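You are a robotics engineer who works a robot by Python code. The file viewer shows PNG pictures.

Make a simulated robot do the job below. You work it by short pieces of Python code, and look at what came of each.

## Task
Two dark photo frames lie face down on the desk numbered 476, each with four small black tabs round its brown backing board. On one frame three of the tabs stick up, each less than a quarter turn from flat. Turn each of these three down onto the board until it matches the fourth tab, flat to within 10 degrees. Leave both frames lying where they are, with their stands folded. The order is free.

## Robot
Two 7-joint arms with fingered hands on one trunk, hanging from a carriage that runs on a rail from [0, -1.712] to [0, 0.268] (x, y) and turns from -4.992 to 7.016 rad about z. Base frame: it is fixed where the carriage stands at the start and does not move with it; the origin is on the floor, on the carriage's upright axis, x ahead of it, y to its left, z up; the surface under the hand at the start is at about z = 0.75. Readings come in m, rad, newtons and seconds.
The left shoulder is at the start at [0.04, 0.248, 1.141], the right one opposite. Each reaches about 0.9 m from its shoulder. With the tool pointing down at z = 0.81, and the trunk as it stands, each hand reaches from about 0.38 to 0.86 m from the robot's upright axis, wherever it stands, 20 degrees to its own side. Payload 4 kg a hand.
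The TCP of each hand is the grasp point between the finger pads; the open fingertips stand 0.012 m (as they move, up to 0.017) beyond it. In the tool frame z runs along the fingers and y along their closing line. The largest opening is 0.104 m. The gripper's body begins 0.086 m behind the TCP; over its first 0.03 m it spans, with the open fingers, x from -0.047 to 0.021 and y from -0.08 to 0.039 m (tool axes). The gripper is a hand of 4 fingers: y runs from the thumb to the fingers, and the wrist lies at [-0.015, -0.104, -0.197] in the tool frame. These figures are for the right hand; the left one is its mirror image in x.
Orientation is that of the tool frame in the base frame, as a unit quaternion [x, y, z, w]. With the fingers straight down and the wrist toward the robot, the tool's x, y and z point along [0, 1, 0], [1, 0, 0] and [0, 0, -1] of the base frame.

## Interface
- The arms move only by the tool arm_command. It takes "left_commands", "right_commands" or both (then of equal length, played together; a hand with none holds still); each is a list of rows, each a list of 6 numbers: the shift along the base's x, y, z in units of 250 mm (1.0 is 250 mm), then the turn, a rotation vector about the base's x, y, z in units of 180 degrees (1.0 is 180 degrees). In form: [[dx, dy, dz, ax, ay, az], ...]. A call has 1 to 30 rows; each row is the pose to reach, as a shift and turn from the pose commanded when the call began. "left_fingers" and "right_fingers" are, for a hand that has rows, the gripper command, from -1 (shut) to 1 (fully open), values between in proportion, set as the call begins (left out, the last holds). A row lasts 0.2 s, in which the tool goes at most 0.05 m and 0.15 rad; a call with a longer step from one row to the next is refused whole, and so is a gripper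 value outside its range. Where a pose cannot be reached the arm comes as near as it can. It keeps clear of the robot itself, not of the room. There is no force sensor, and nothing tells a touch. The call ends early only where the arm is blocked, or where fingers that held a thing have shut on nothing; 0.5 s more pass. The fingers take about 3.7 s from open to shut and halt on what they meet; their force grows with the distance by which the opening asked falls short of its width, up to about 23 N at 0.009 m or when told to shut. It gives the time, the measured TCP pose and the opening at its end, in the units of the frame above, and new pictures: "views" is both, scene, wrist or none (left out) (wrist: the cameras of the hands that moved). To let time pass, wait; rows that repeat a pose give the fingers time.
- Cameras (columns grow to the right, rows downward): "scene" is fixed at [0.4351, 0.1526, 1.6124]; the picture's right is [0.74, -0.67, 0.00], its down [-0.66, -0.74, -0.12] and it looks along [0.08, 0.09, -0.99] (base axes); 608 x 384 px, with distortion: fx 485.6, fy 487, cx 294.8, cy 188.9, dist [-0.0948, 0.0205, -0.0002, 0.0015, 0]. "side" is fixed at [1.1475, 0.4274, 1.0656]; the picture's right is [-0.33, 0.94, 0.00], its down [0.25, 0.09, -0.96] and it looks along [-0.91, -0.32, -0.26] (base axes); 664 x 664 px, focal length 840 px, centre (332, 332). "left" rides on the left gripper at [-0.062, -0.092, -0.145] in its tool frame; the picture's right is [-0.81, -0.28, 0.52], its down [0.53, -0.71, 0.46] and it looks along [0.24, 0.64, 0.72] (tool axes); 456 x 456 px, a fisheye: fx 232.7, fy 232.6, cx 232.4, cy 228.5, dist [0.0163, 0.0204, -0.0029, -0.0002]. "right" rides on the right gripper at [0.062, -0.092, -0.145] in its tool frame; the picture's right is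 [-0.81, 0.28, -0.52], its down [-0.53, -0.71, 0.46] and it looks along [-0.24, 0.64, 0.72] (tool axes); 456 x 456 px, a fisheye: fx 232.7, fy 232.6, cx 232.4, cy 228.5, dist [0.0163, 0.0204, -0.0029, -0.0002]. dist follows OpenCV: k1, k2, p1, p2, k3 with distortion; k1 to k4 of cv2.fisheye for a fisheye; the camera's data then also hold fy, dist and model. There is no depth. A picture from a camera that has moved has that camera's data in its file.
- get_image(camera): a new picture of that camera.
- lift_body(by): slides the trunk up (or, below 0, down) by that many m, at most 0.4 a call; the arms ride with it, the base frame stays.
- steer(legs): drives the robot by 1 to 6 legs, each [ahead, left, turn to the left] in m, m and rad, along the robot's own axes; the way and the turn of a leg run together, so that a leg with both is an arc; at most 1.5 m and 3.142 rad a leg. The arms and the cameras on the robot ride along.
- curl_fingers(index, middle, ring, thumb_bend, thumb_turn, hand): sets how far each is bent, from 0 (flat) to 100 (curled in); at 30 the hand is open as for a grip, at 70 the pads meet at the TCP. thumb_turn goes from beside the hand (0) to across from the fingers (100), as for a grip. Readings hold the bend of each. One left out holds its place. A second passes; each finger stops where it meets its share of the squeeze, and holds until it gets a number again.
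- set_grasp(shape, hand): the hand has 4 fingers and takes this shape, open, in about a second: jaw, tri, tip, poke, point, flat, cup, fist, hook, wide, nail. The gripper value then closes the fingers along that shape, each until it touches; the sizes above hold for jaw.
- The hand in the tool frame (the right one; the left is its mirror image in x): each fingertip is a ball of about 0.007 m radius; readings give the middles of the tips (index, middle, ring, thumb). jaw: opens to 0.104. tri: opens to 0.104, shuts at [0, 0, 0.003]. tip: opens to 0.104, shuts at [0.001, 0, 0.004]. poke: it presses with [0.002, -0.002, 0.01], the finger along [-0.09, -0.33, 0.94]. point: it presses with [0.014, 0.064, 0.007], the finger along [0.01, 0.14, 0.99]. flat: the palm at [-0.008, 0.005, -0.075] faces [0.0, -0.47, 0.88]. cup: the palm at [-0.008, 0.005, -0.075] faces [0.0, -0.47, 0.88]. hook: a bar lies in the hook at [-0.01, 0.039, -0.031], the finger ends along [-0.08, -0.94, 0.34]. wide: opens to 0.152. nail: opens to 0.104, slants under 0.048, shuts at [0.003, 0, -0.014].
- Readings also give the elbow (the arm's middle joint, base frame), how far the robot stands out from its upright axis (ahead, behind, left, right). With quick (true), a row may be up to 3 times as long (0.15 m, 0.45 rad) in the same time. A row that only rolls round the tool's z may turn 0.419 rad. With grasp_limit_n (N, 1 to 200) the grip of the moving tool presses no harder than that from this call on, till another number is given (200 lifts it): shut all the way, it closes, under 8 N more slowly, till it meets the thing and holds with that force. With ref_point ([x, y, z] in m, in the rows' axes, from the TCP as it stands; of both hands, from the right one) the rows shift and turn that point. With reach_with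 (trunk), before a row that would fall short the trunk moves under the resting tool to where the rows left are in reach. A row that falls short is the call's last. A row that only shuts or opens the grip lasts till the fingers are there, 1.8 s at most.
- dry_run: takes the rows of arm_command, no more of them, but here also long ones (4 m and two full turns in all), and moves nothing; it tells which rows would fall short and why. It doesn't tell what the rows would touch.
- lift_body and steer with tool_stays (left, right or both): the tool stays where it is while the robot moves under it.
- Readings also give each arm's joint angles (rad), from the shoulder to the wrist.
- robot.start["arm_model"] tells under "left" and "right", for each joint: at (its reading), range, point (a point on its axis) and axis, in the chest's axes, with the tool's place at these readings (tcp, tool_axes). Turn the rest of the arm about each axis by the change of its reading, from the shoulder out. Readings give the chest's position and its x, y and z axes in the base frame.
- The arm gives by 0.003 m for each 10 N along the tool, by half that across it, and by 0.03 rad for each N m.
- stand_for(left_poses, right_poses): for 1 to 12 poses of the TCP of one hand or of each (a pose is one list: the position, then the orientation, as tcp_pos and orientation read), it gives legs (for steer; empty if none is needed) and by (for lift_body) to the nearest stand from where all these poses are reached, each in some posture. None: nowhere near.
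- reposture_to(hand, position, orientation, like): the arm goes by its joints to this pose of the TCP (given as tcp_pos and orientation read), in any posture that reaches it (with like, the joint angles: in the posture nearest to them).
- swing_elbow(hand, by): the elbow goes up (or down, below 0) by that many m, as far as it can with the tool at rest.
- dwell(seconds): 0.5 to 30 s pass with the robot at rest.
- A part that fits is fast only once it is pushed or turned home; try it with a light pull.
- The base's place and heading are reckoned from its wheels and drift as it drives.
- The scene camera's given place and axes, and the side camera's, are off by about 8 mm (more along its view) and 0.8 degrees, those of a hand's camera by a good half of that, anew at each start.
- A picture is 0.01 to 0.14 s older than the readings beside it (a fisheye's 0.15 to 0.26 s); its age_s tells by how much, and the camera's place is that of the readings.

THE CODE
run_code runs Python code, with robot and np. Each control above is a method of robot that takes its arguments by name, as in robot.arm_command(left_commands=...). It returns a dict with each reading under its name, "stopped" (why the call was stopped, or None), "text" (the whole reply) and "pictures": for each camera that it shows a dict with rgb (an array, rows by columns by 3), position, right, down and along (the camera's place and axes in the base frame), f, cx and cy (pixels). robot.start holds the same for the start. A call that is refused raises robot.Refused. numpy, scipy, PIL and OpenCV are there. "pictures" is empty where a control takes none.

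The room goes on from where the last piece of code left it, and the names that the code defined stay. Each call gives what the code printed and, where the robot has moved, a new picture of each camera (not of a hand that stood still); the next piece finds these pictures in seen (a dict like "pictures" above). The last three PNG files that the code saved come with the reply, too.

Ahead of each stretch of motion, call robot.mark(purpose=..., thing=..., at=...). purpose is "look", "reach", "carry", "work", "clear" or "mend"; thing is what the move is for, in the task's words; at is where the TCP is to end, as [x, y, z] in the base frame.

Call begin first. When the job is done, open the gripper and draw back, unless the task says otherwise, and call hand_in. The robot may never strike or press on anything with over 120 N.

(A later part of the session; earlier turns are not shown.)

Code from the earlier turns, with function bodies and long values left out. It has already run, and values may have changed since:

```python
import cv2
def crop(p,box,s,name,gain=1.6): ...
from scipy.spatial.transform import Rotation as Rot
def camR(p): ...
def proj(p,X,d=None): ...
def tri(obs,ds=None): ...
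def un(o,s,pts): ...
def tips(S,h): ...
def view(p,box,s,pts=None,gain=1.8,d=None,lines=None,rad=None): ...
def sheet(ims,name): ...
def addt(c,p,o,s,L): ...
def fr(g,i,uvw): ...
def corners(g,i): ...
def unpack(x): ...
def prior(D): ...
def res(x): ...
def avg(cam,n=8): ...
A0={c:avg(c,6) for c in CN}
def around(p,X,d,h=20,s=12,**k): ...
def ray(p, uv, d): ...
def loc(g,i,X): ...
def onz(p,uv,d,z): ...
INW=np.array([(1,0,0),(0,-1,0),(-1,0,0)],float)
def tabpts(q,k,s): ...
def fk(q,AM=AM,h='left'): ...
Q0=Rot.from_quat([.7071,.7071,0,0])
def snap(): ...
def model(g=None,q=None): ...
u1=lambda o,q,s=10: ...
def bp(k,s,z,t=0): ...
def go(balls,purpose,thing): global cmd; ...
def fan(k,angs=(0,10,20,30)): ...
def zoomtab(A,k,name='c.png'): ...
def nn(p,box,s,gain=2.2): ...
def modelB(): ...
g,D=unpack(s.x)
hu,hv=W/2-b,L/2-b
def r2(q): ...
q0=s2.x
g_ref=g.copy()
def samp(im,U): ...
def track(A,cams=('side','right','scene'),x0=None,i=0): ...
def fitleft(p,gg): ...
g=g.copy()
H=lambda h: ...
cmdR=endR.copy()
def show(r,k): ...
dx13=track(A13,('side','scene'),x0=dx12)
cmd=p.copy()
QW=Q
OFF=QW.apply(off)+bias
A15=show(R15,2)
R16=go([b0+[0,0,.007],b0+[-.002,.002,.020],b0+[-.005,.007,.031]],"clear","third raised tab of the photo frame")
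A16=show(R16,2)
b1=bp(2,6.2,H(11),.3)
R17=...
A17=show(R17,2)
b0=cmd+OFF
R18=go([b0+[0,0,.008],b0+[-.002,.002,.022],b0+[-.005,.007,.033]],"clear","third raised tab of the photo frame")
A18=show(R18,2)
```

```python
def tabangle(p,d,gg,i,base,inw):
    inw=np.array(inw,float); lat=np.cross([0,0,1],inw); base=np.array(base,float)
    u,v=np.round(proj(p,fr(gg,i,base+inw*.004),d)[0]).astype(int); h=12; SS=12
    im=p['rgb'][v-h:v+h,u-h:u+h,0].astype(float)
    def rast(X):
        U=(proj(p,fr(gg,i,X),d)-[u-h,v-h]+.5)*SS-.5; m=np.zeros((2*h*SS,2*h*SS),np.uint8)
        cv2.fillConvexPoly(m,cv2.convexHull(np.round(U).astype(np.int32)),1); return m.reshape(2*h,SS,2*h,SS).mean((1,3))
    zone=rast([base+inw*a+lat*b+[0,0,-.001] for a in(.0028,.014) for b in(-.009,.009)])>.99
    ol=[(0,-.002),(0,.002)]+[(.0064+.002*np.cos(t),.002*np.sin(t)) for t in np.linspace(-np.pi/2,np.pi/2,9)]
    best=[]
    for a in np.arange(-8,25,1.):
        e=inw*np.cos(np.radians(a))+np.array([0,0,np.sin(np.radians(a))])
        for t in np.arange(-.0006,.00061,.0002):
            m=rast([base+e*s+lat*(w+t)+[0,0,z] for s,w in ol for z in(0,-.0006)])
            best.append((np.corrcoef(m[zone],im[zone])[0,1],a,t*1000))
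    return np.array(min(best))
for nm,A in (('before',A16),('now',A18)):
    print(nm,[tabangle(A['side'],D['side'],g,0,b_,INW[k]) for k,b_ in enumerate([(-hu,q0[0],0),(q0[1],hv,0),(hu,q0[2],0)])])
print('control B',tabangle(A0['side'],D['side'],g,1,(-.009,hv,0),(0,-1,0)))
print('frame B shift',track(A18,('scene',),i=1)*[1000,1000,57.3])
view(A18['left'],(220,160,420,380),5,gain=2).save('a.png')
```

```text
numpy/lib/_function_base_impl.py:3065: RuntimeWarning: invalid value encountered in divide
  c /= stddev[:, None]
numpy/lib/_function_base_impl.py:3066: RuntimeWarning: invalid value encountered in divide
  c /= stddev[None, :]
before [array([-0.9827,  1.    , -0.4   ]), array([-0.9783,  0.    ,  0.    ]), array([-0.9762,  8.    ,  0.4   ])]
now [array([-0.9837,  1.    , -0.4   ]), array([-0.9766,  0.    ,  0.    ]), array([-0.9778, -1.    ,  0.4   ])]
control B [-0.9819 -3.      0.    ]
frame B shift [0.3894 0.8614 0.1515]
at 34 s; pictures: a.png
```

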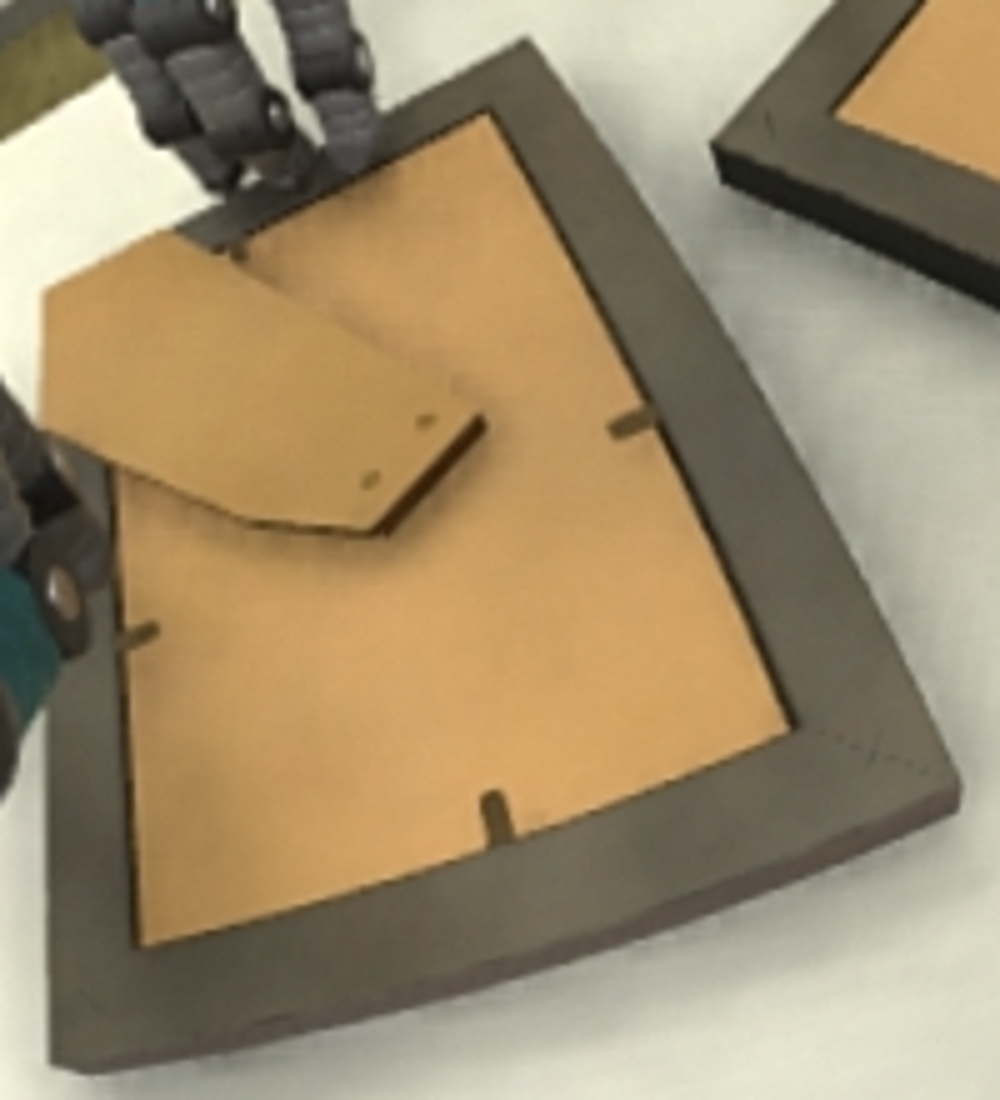

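```python
dL=np.array([0.52,0.35,0.95])-cmd; dR=np.array([0.53,0.0,0.95])-cmdR
rvL=((Rot.from_euler('z',-35,degrees=True)*Rot.from_euler('y',-13,degrees=True)*Q0)*QW.inv()).as_rotvec(); rvR=np.array([0,0,np.radians(-30)])
n=10; Lr=[]; Rr=[]
for i in range(1,n+1):
    a=(1-np.cos(np.pi*i/n))/2; ah=a**1.6
    Lr.append([*(dL*a/.25),*(rvL*a/np.pi)]); Rr.append([dR[0]*ah/.25,dR[1]*ah/.25,dR[2]*a/.25,*(rvR*ah/np.pi)])
r=robot.dry_run(left_commands=Lr,right_commands=Rr); print(r['text'])
if 'every row is in reach' in r['text']:
    robot.mark(purpose="clear",thing="photo frame",at=(cmd+dL).tolist())
    R19=robot.arm_command(left_commands=Lr,right_commands=Rr); print(R19['stopped'])
    R20=robot.set_grasp(shape="jaw",hand="left"); print(R20['text'])
    A20=snap(); dx20=track(A20,('side','scene'),x0=dx13); g[:3]=g_ref[:3]+dx20
    print('frame A',dx20*[1000,1000,57.3],'frame B',track(A20,('side','scene'),i=1)*[1000,1000,57.3])
    with np.errstate(all='ignore'): print([tabangle(A20['side'],D['side'],g,0,b_,INW[k]) for k,b_ in enumerate([(-hu,q0[0],0),(q0[1],hv,0),(hu,q0[2],0)])])
    view(A20['side'],(130,380,470,620),4).save('a.png'); view(A20['scene'],(200,90,430,325),4,gain=1.6).save('b.png')
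```

```text
every row is in reach
left fingertips at the last pose, as now bent (base frame): [[0.521, 0.348, 0.946], [0.514, 0.367, 0.994], [0.52, 0.382, 1.001], [0.508, 0.353, 0.988]]
right fingertips at the last pose, as now bent (base frame): [[0.575, 0.037, 0.947], [0.585, 0.024, 0.946], [0.595, 0.01, 0.95], [0.482, -0.035, 0.948]]
None
t: 37.7
left_tcp_pos: [0.5197, 0.3499, 0.9482]
left_orientation: [0.881, 0.458, 0.053, 0.101]
left_width: 0.0961
left_shape: jaw
left_bend: [33.0, 32.0, 36.0, 34.0, 98.0]
left_fingertips: [[-0.0042, 0.054, 0.0039], [0.0116, 0.0567, 0.0038], [0.0274, 0.0509, 0.0019], [0.0, -0.0564, 0.0023]]
left_joint angles: [0.129, 1.121, 0.061, 1.988, 1.435, -1.072, -0.26]
left_elbow: [0.0857, 0.5411, 1.0075]
right_tcp_pos: [0.5315, -0.0006, 0.9508]
right_orientation: [0.461, 0.888, -0.001, 0.0]
right_width: 0.1041
right_shape: jaw
right_bend: [30.0, 30.0, 30.0, 30.0, 97.0]
right_fingertips: [[0.0059, 0.0579, 0.0028], [-0.0101, 0.0594, 0.0037], [-0.0276, 0.0586, -0.0002], [0.0009, -0.0589, 0.0022]]
right_joint angles: [0.92, 0.34, -0.819, 1.876, 0.733, -1.576, 0.428]
right_elbow: [0.3055, -0.3379, 0.9702]
trunk travel left (down, up): [-0.263, 0.5]
robot x, y, heading: [0.0013, -0.0009, -0.001]
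stands out: [0.609, 0.094, 0.619, 0.41]
chest position: [0.0003, -0.0003, 1.1406]
chest axes: [[1.0, 0.0, 0.0], [0.0, 1.0, 0.0], [0.0, 0.0, 1.0]]
frame A [-4.0986 -5.7454  2.8374] frame B [-0.0381  0.0631 -0.0178]
[array([-0.9865,  1.    , -0.2   ]), array([-0.973, -2.   , -0.4  ]), array([-0.9885,  0.    ,  0.2   ])]
at 38 s; pictures: scene, right, left, side, a.png, b.png
```

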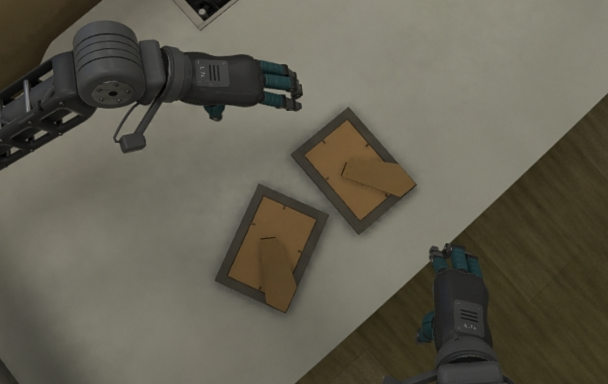

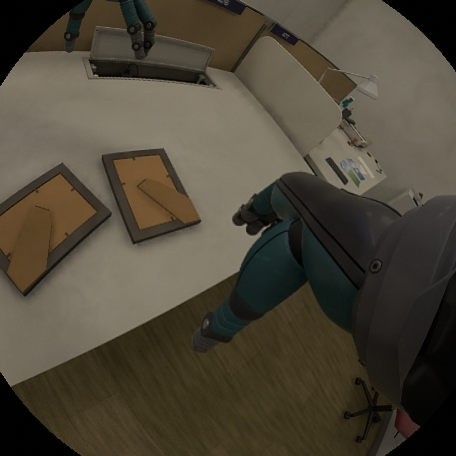

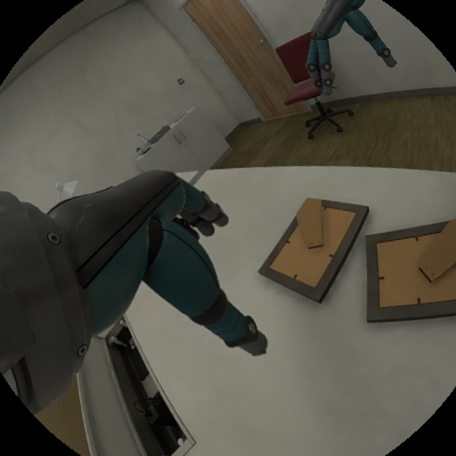

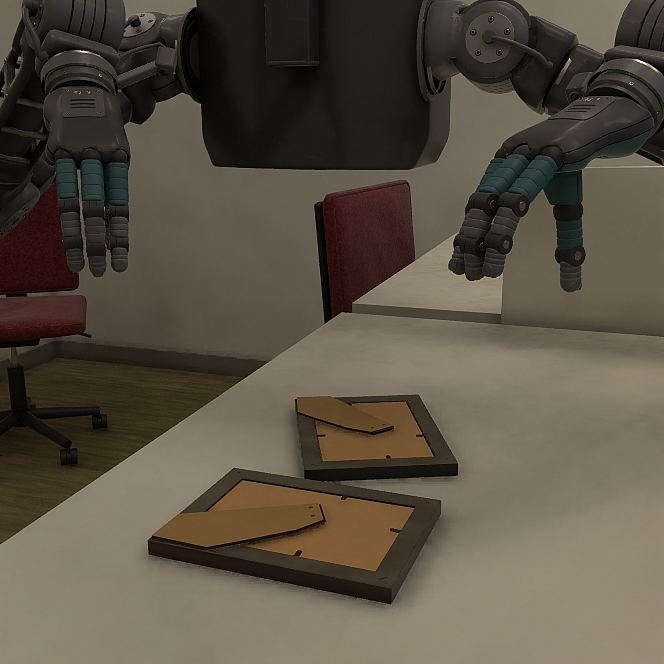

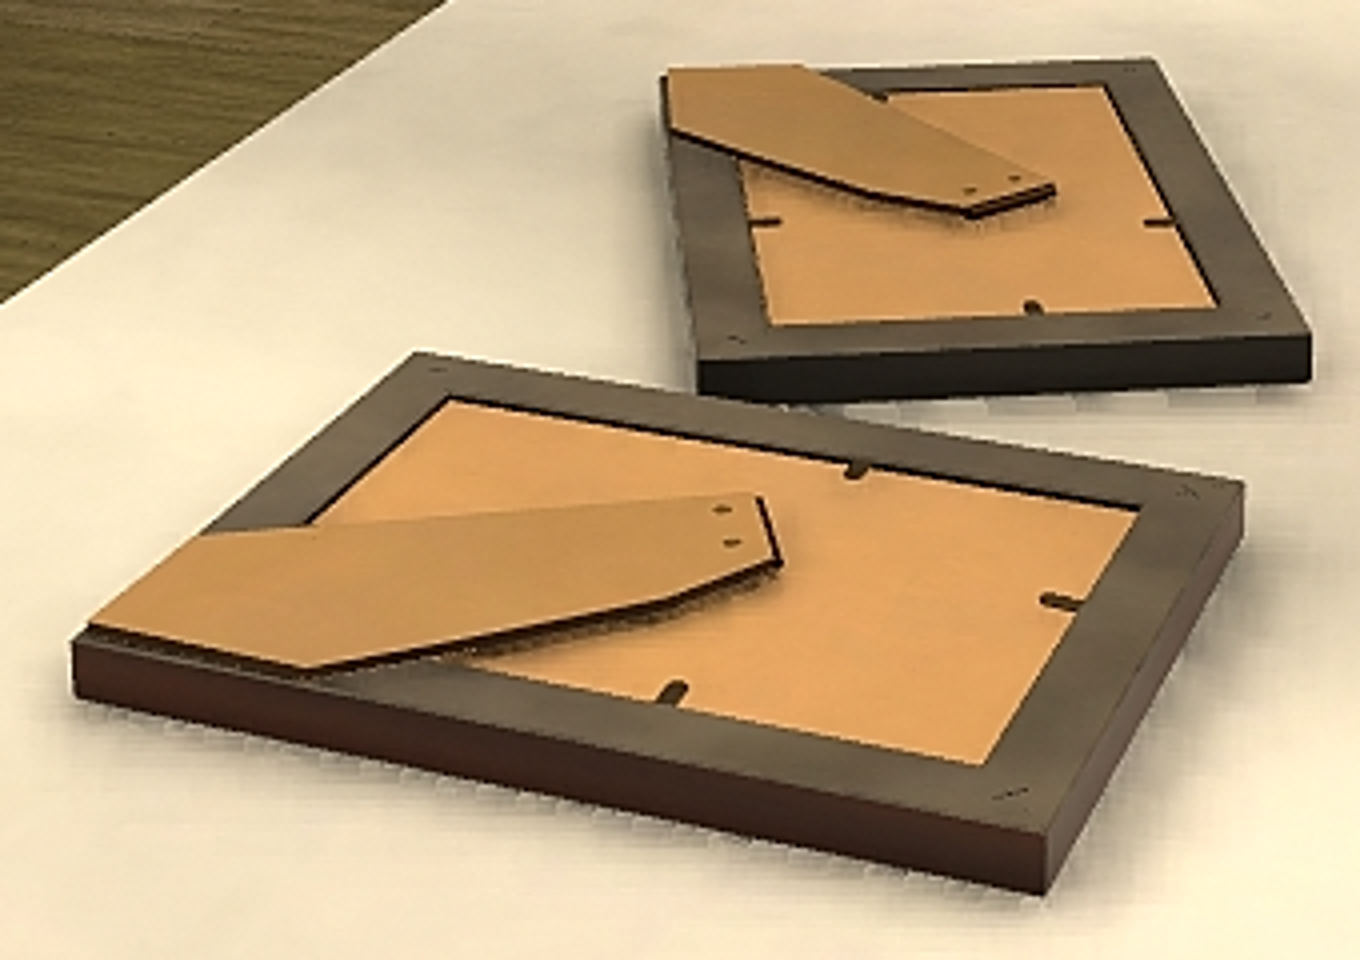

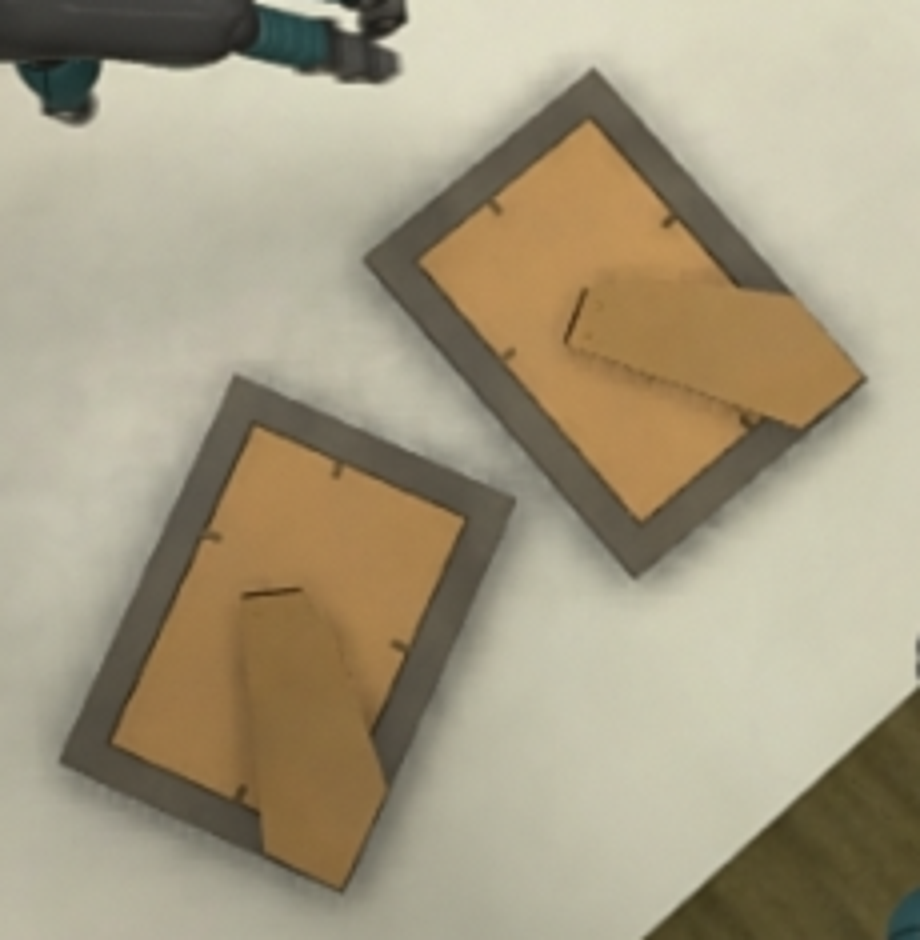

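Request:
hand_in()

```text
Handed in.
```

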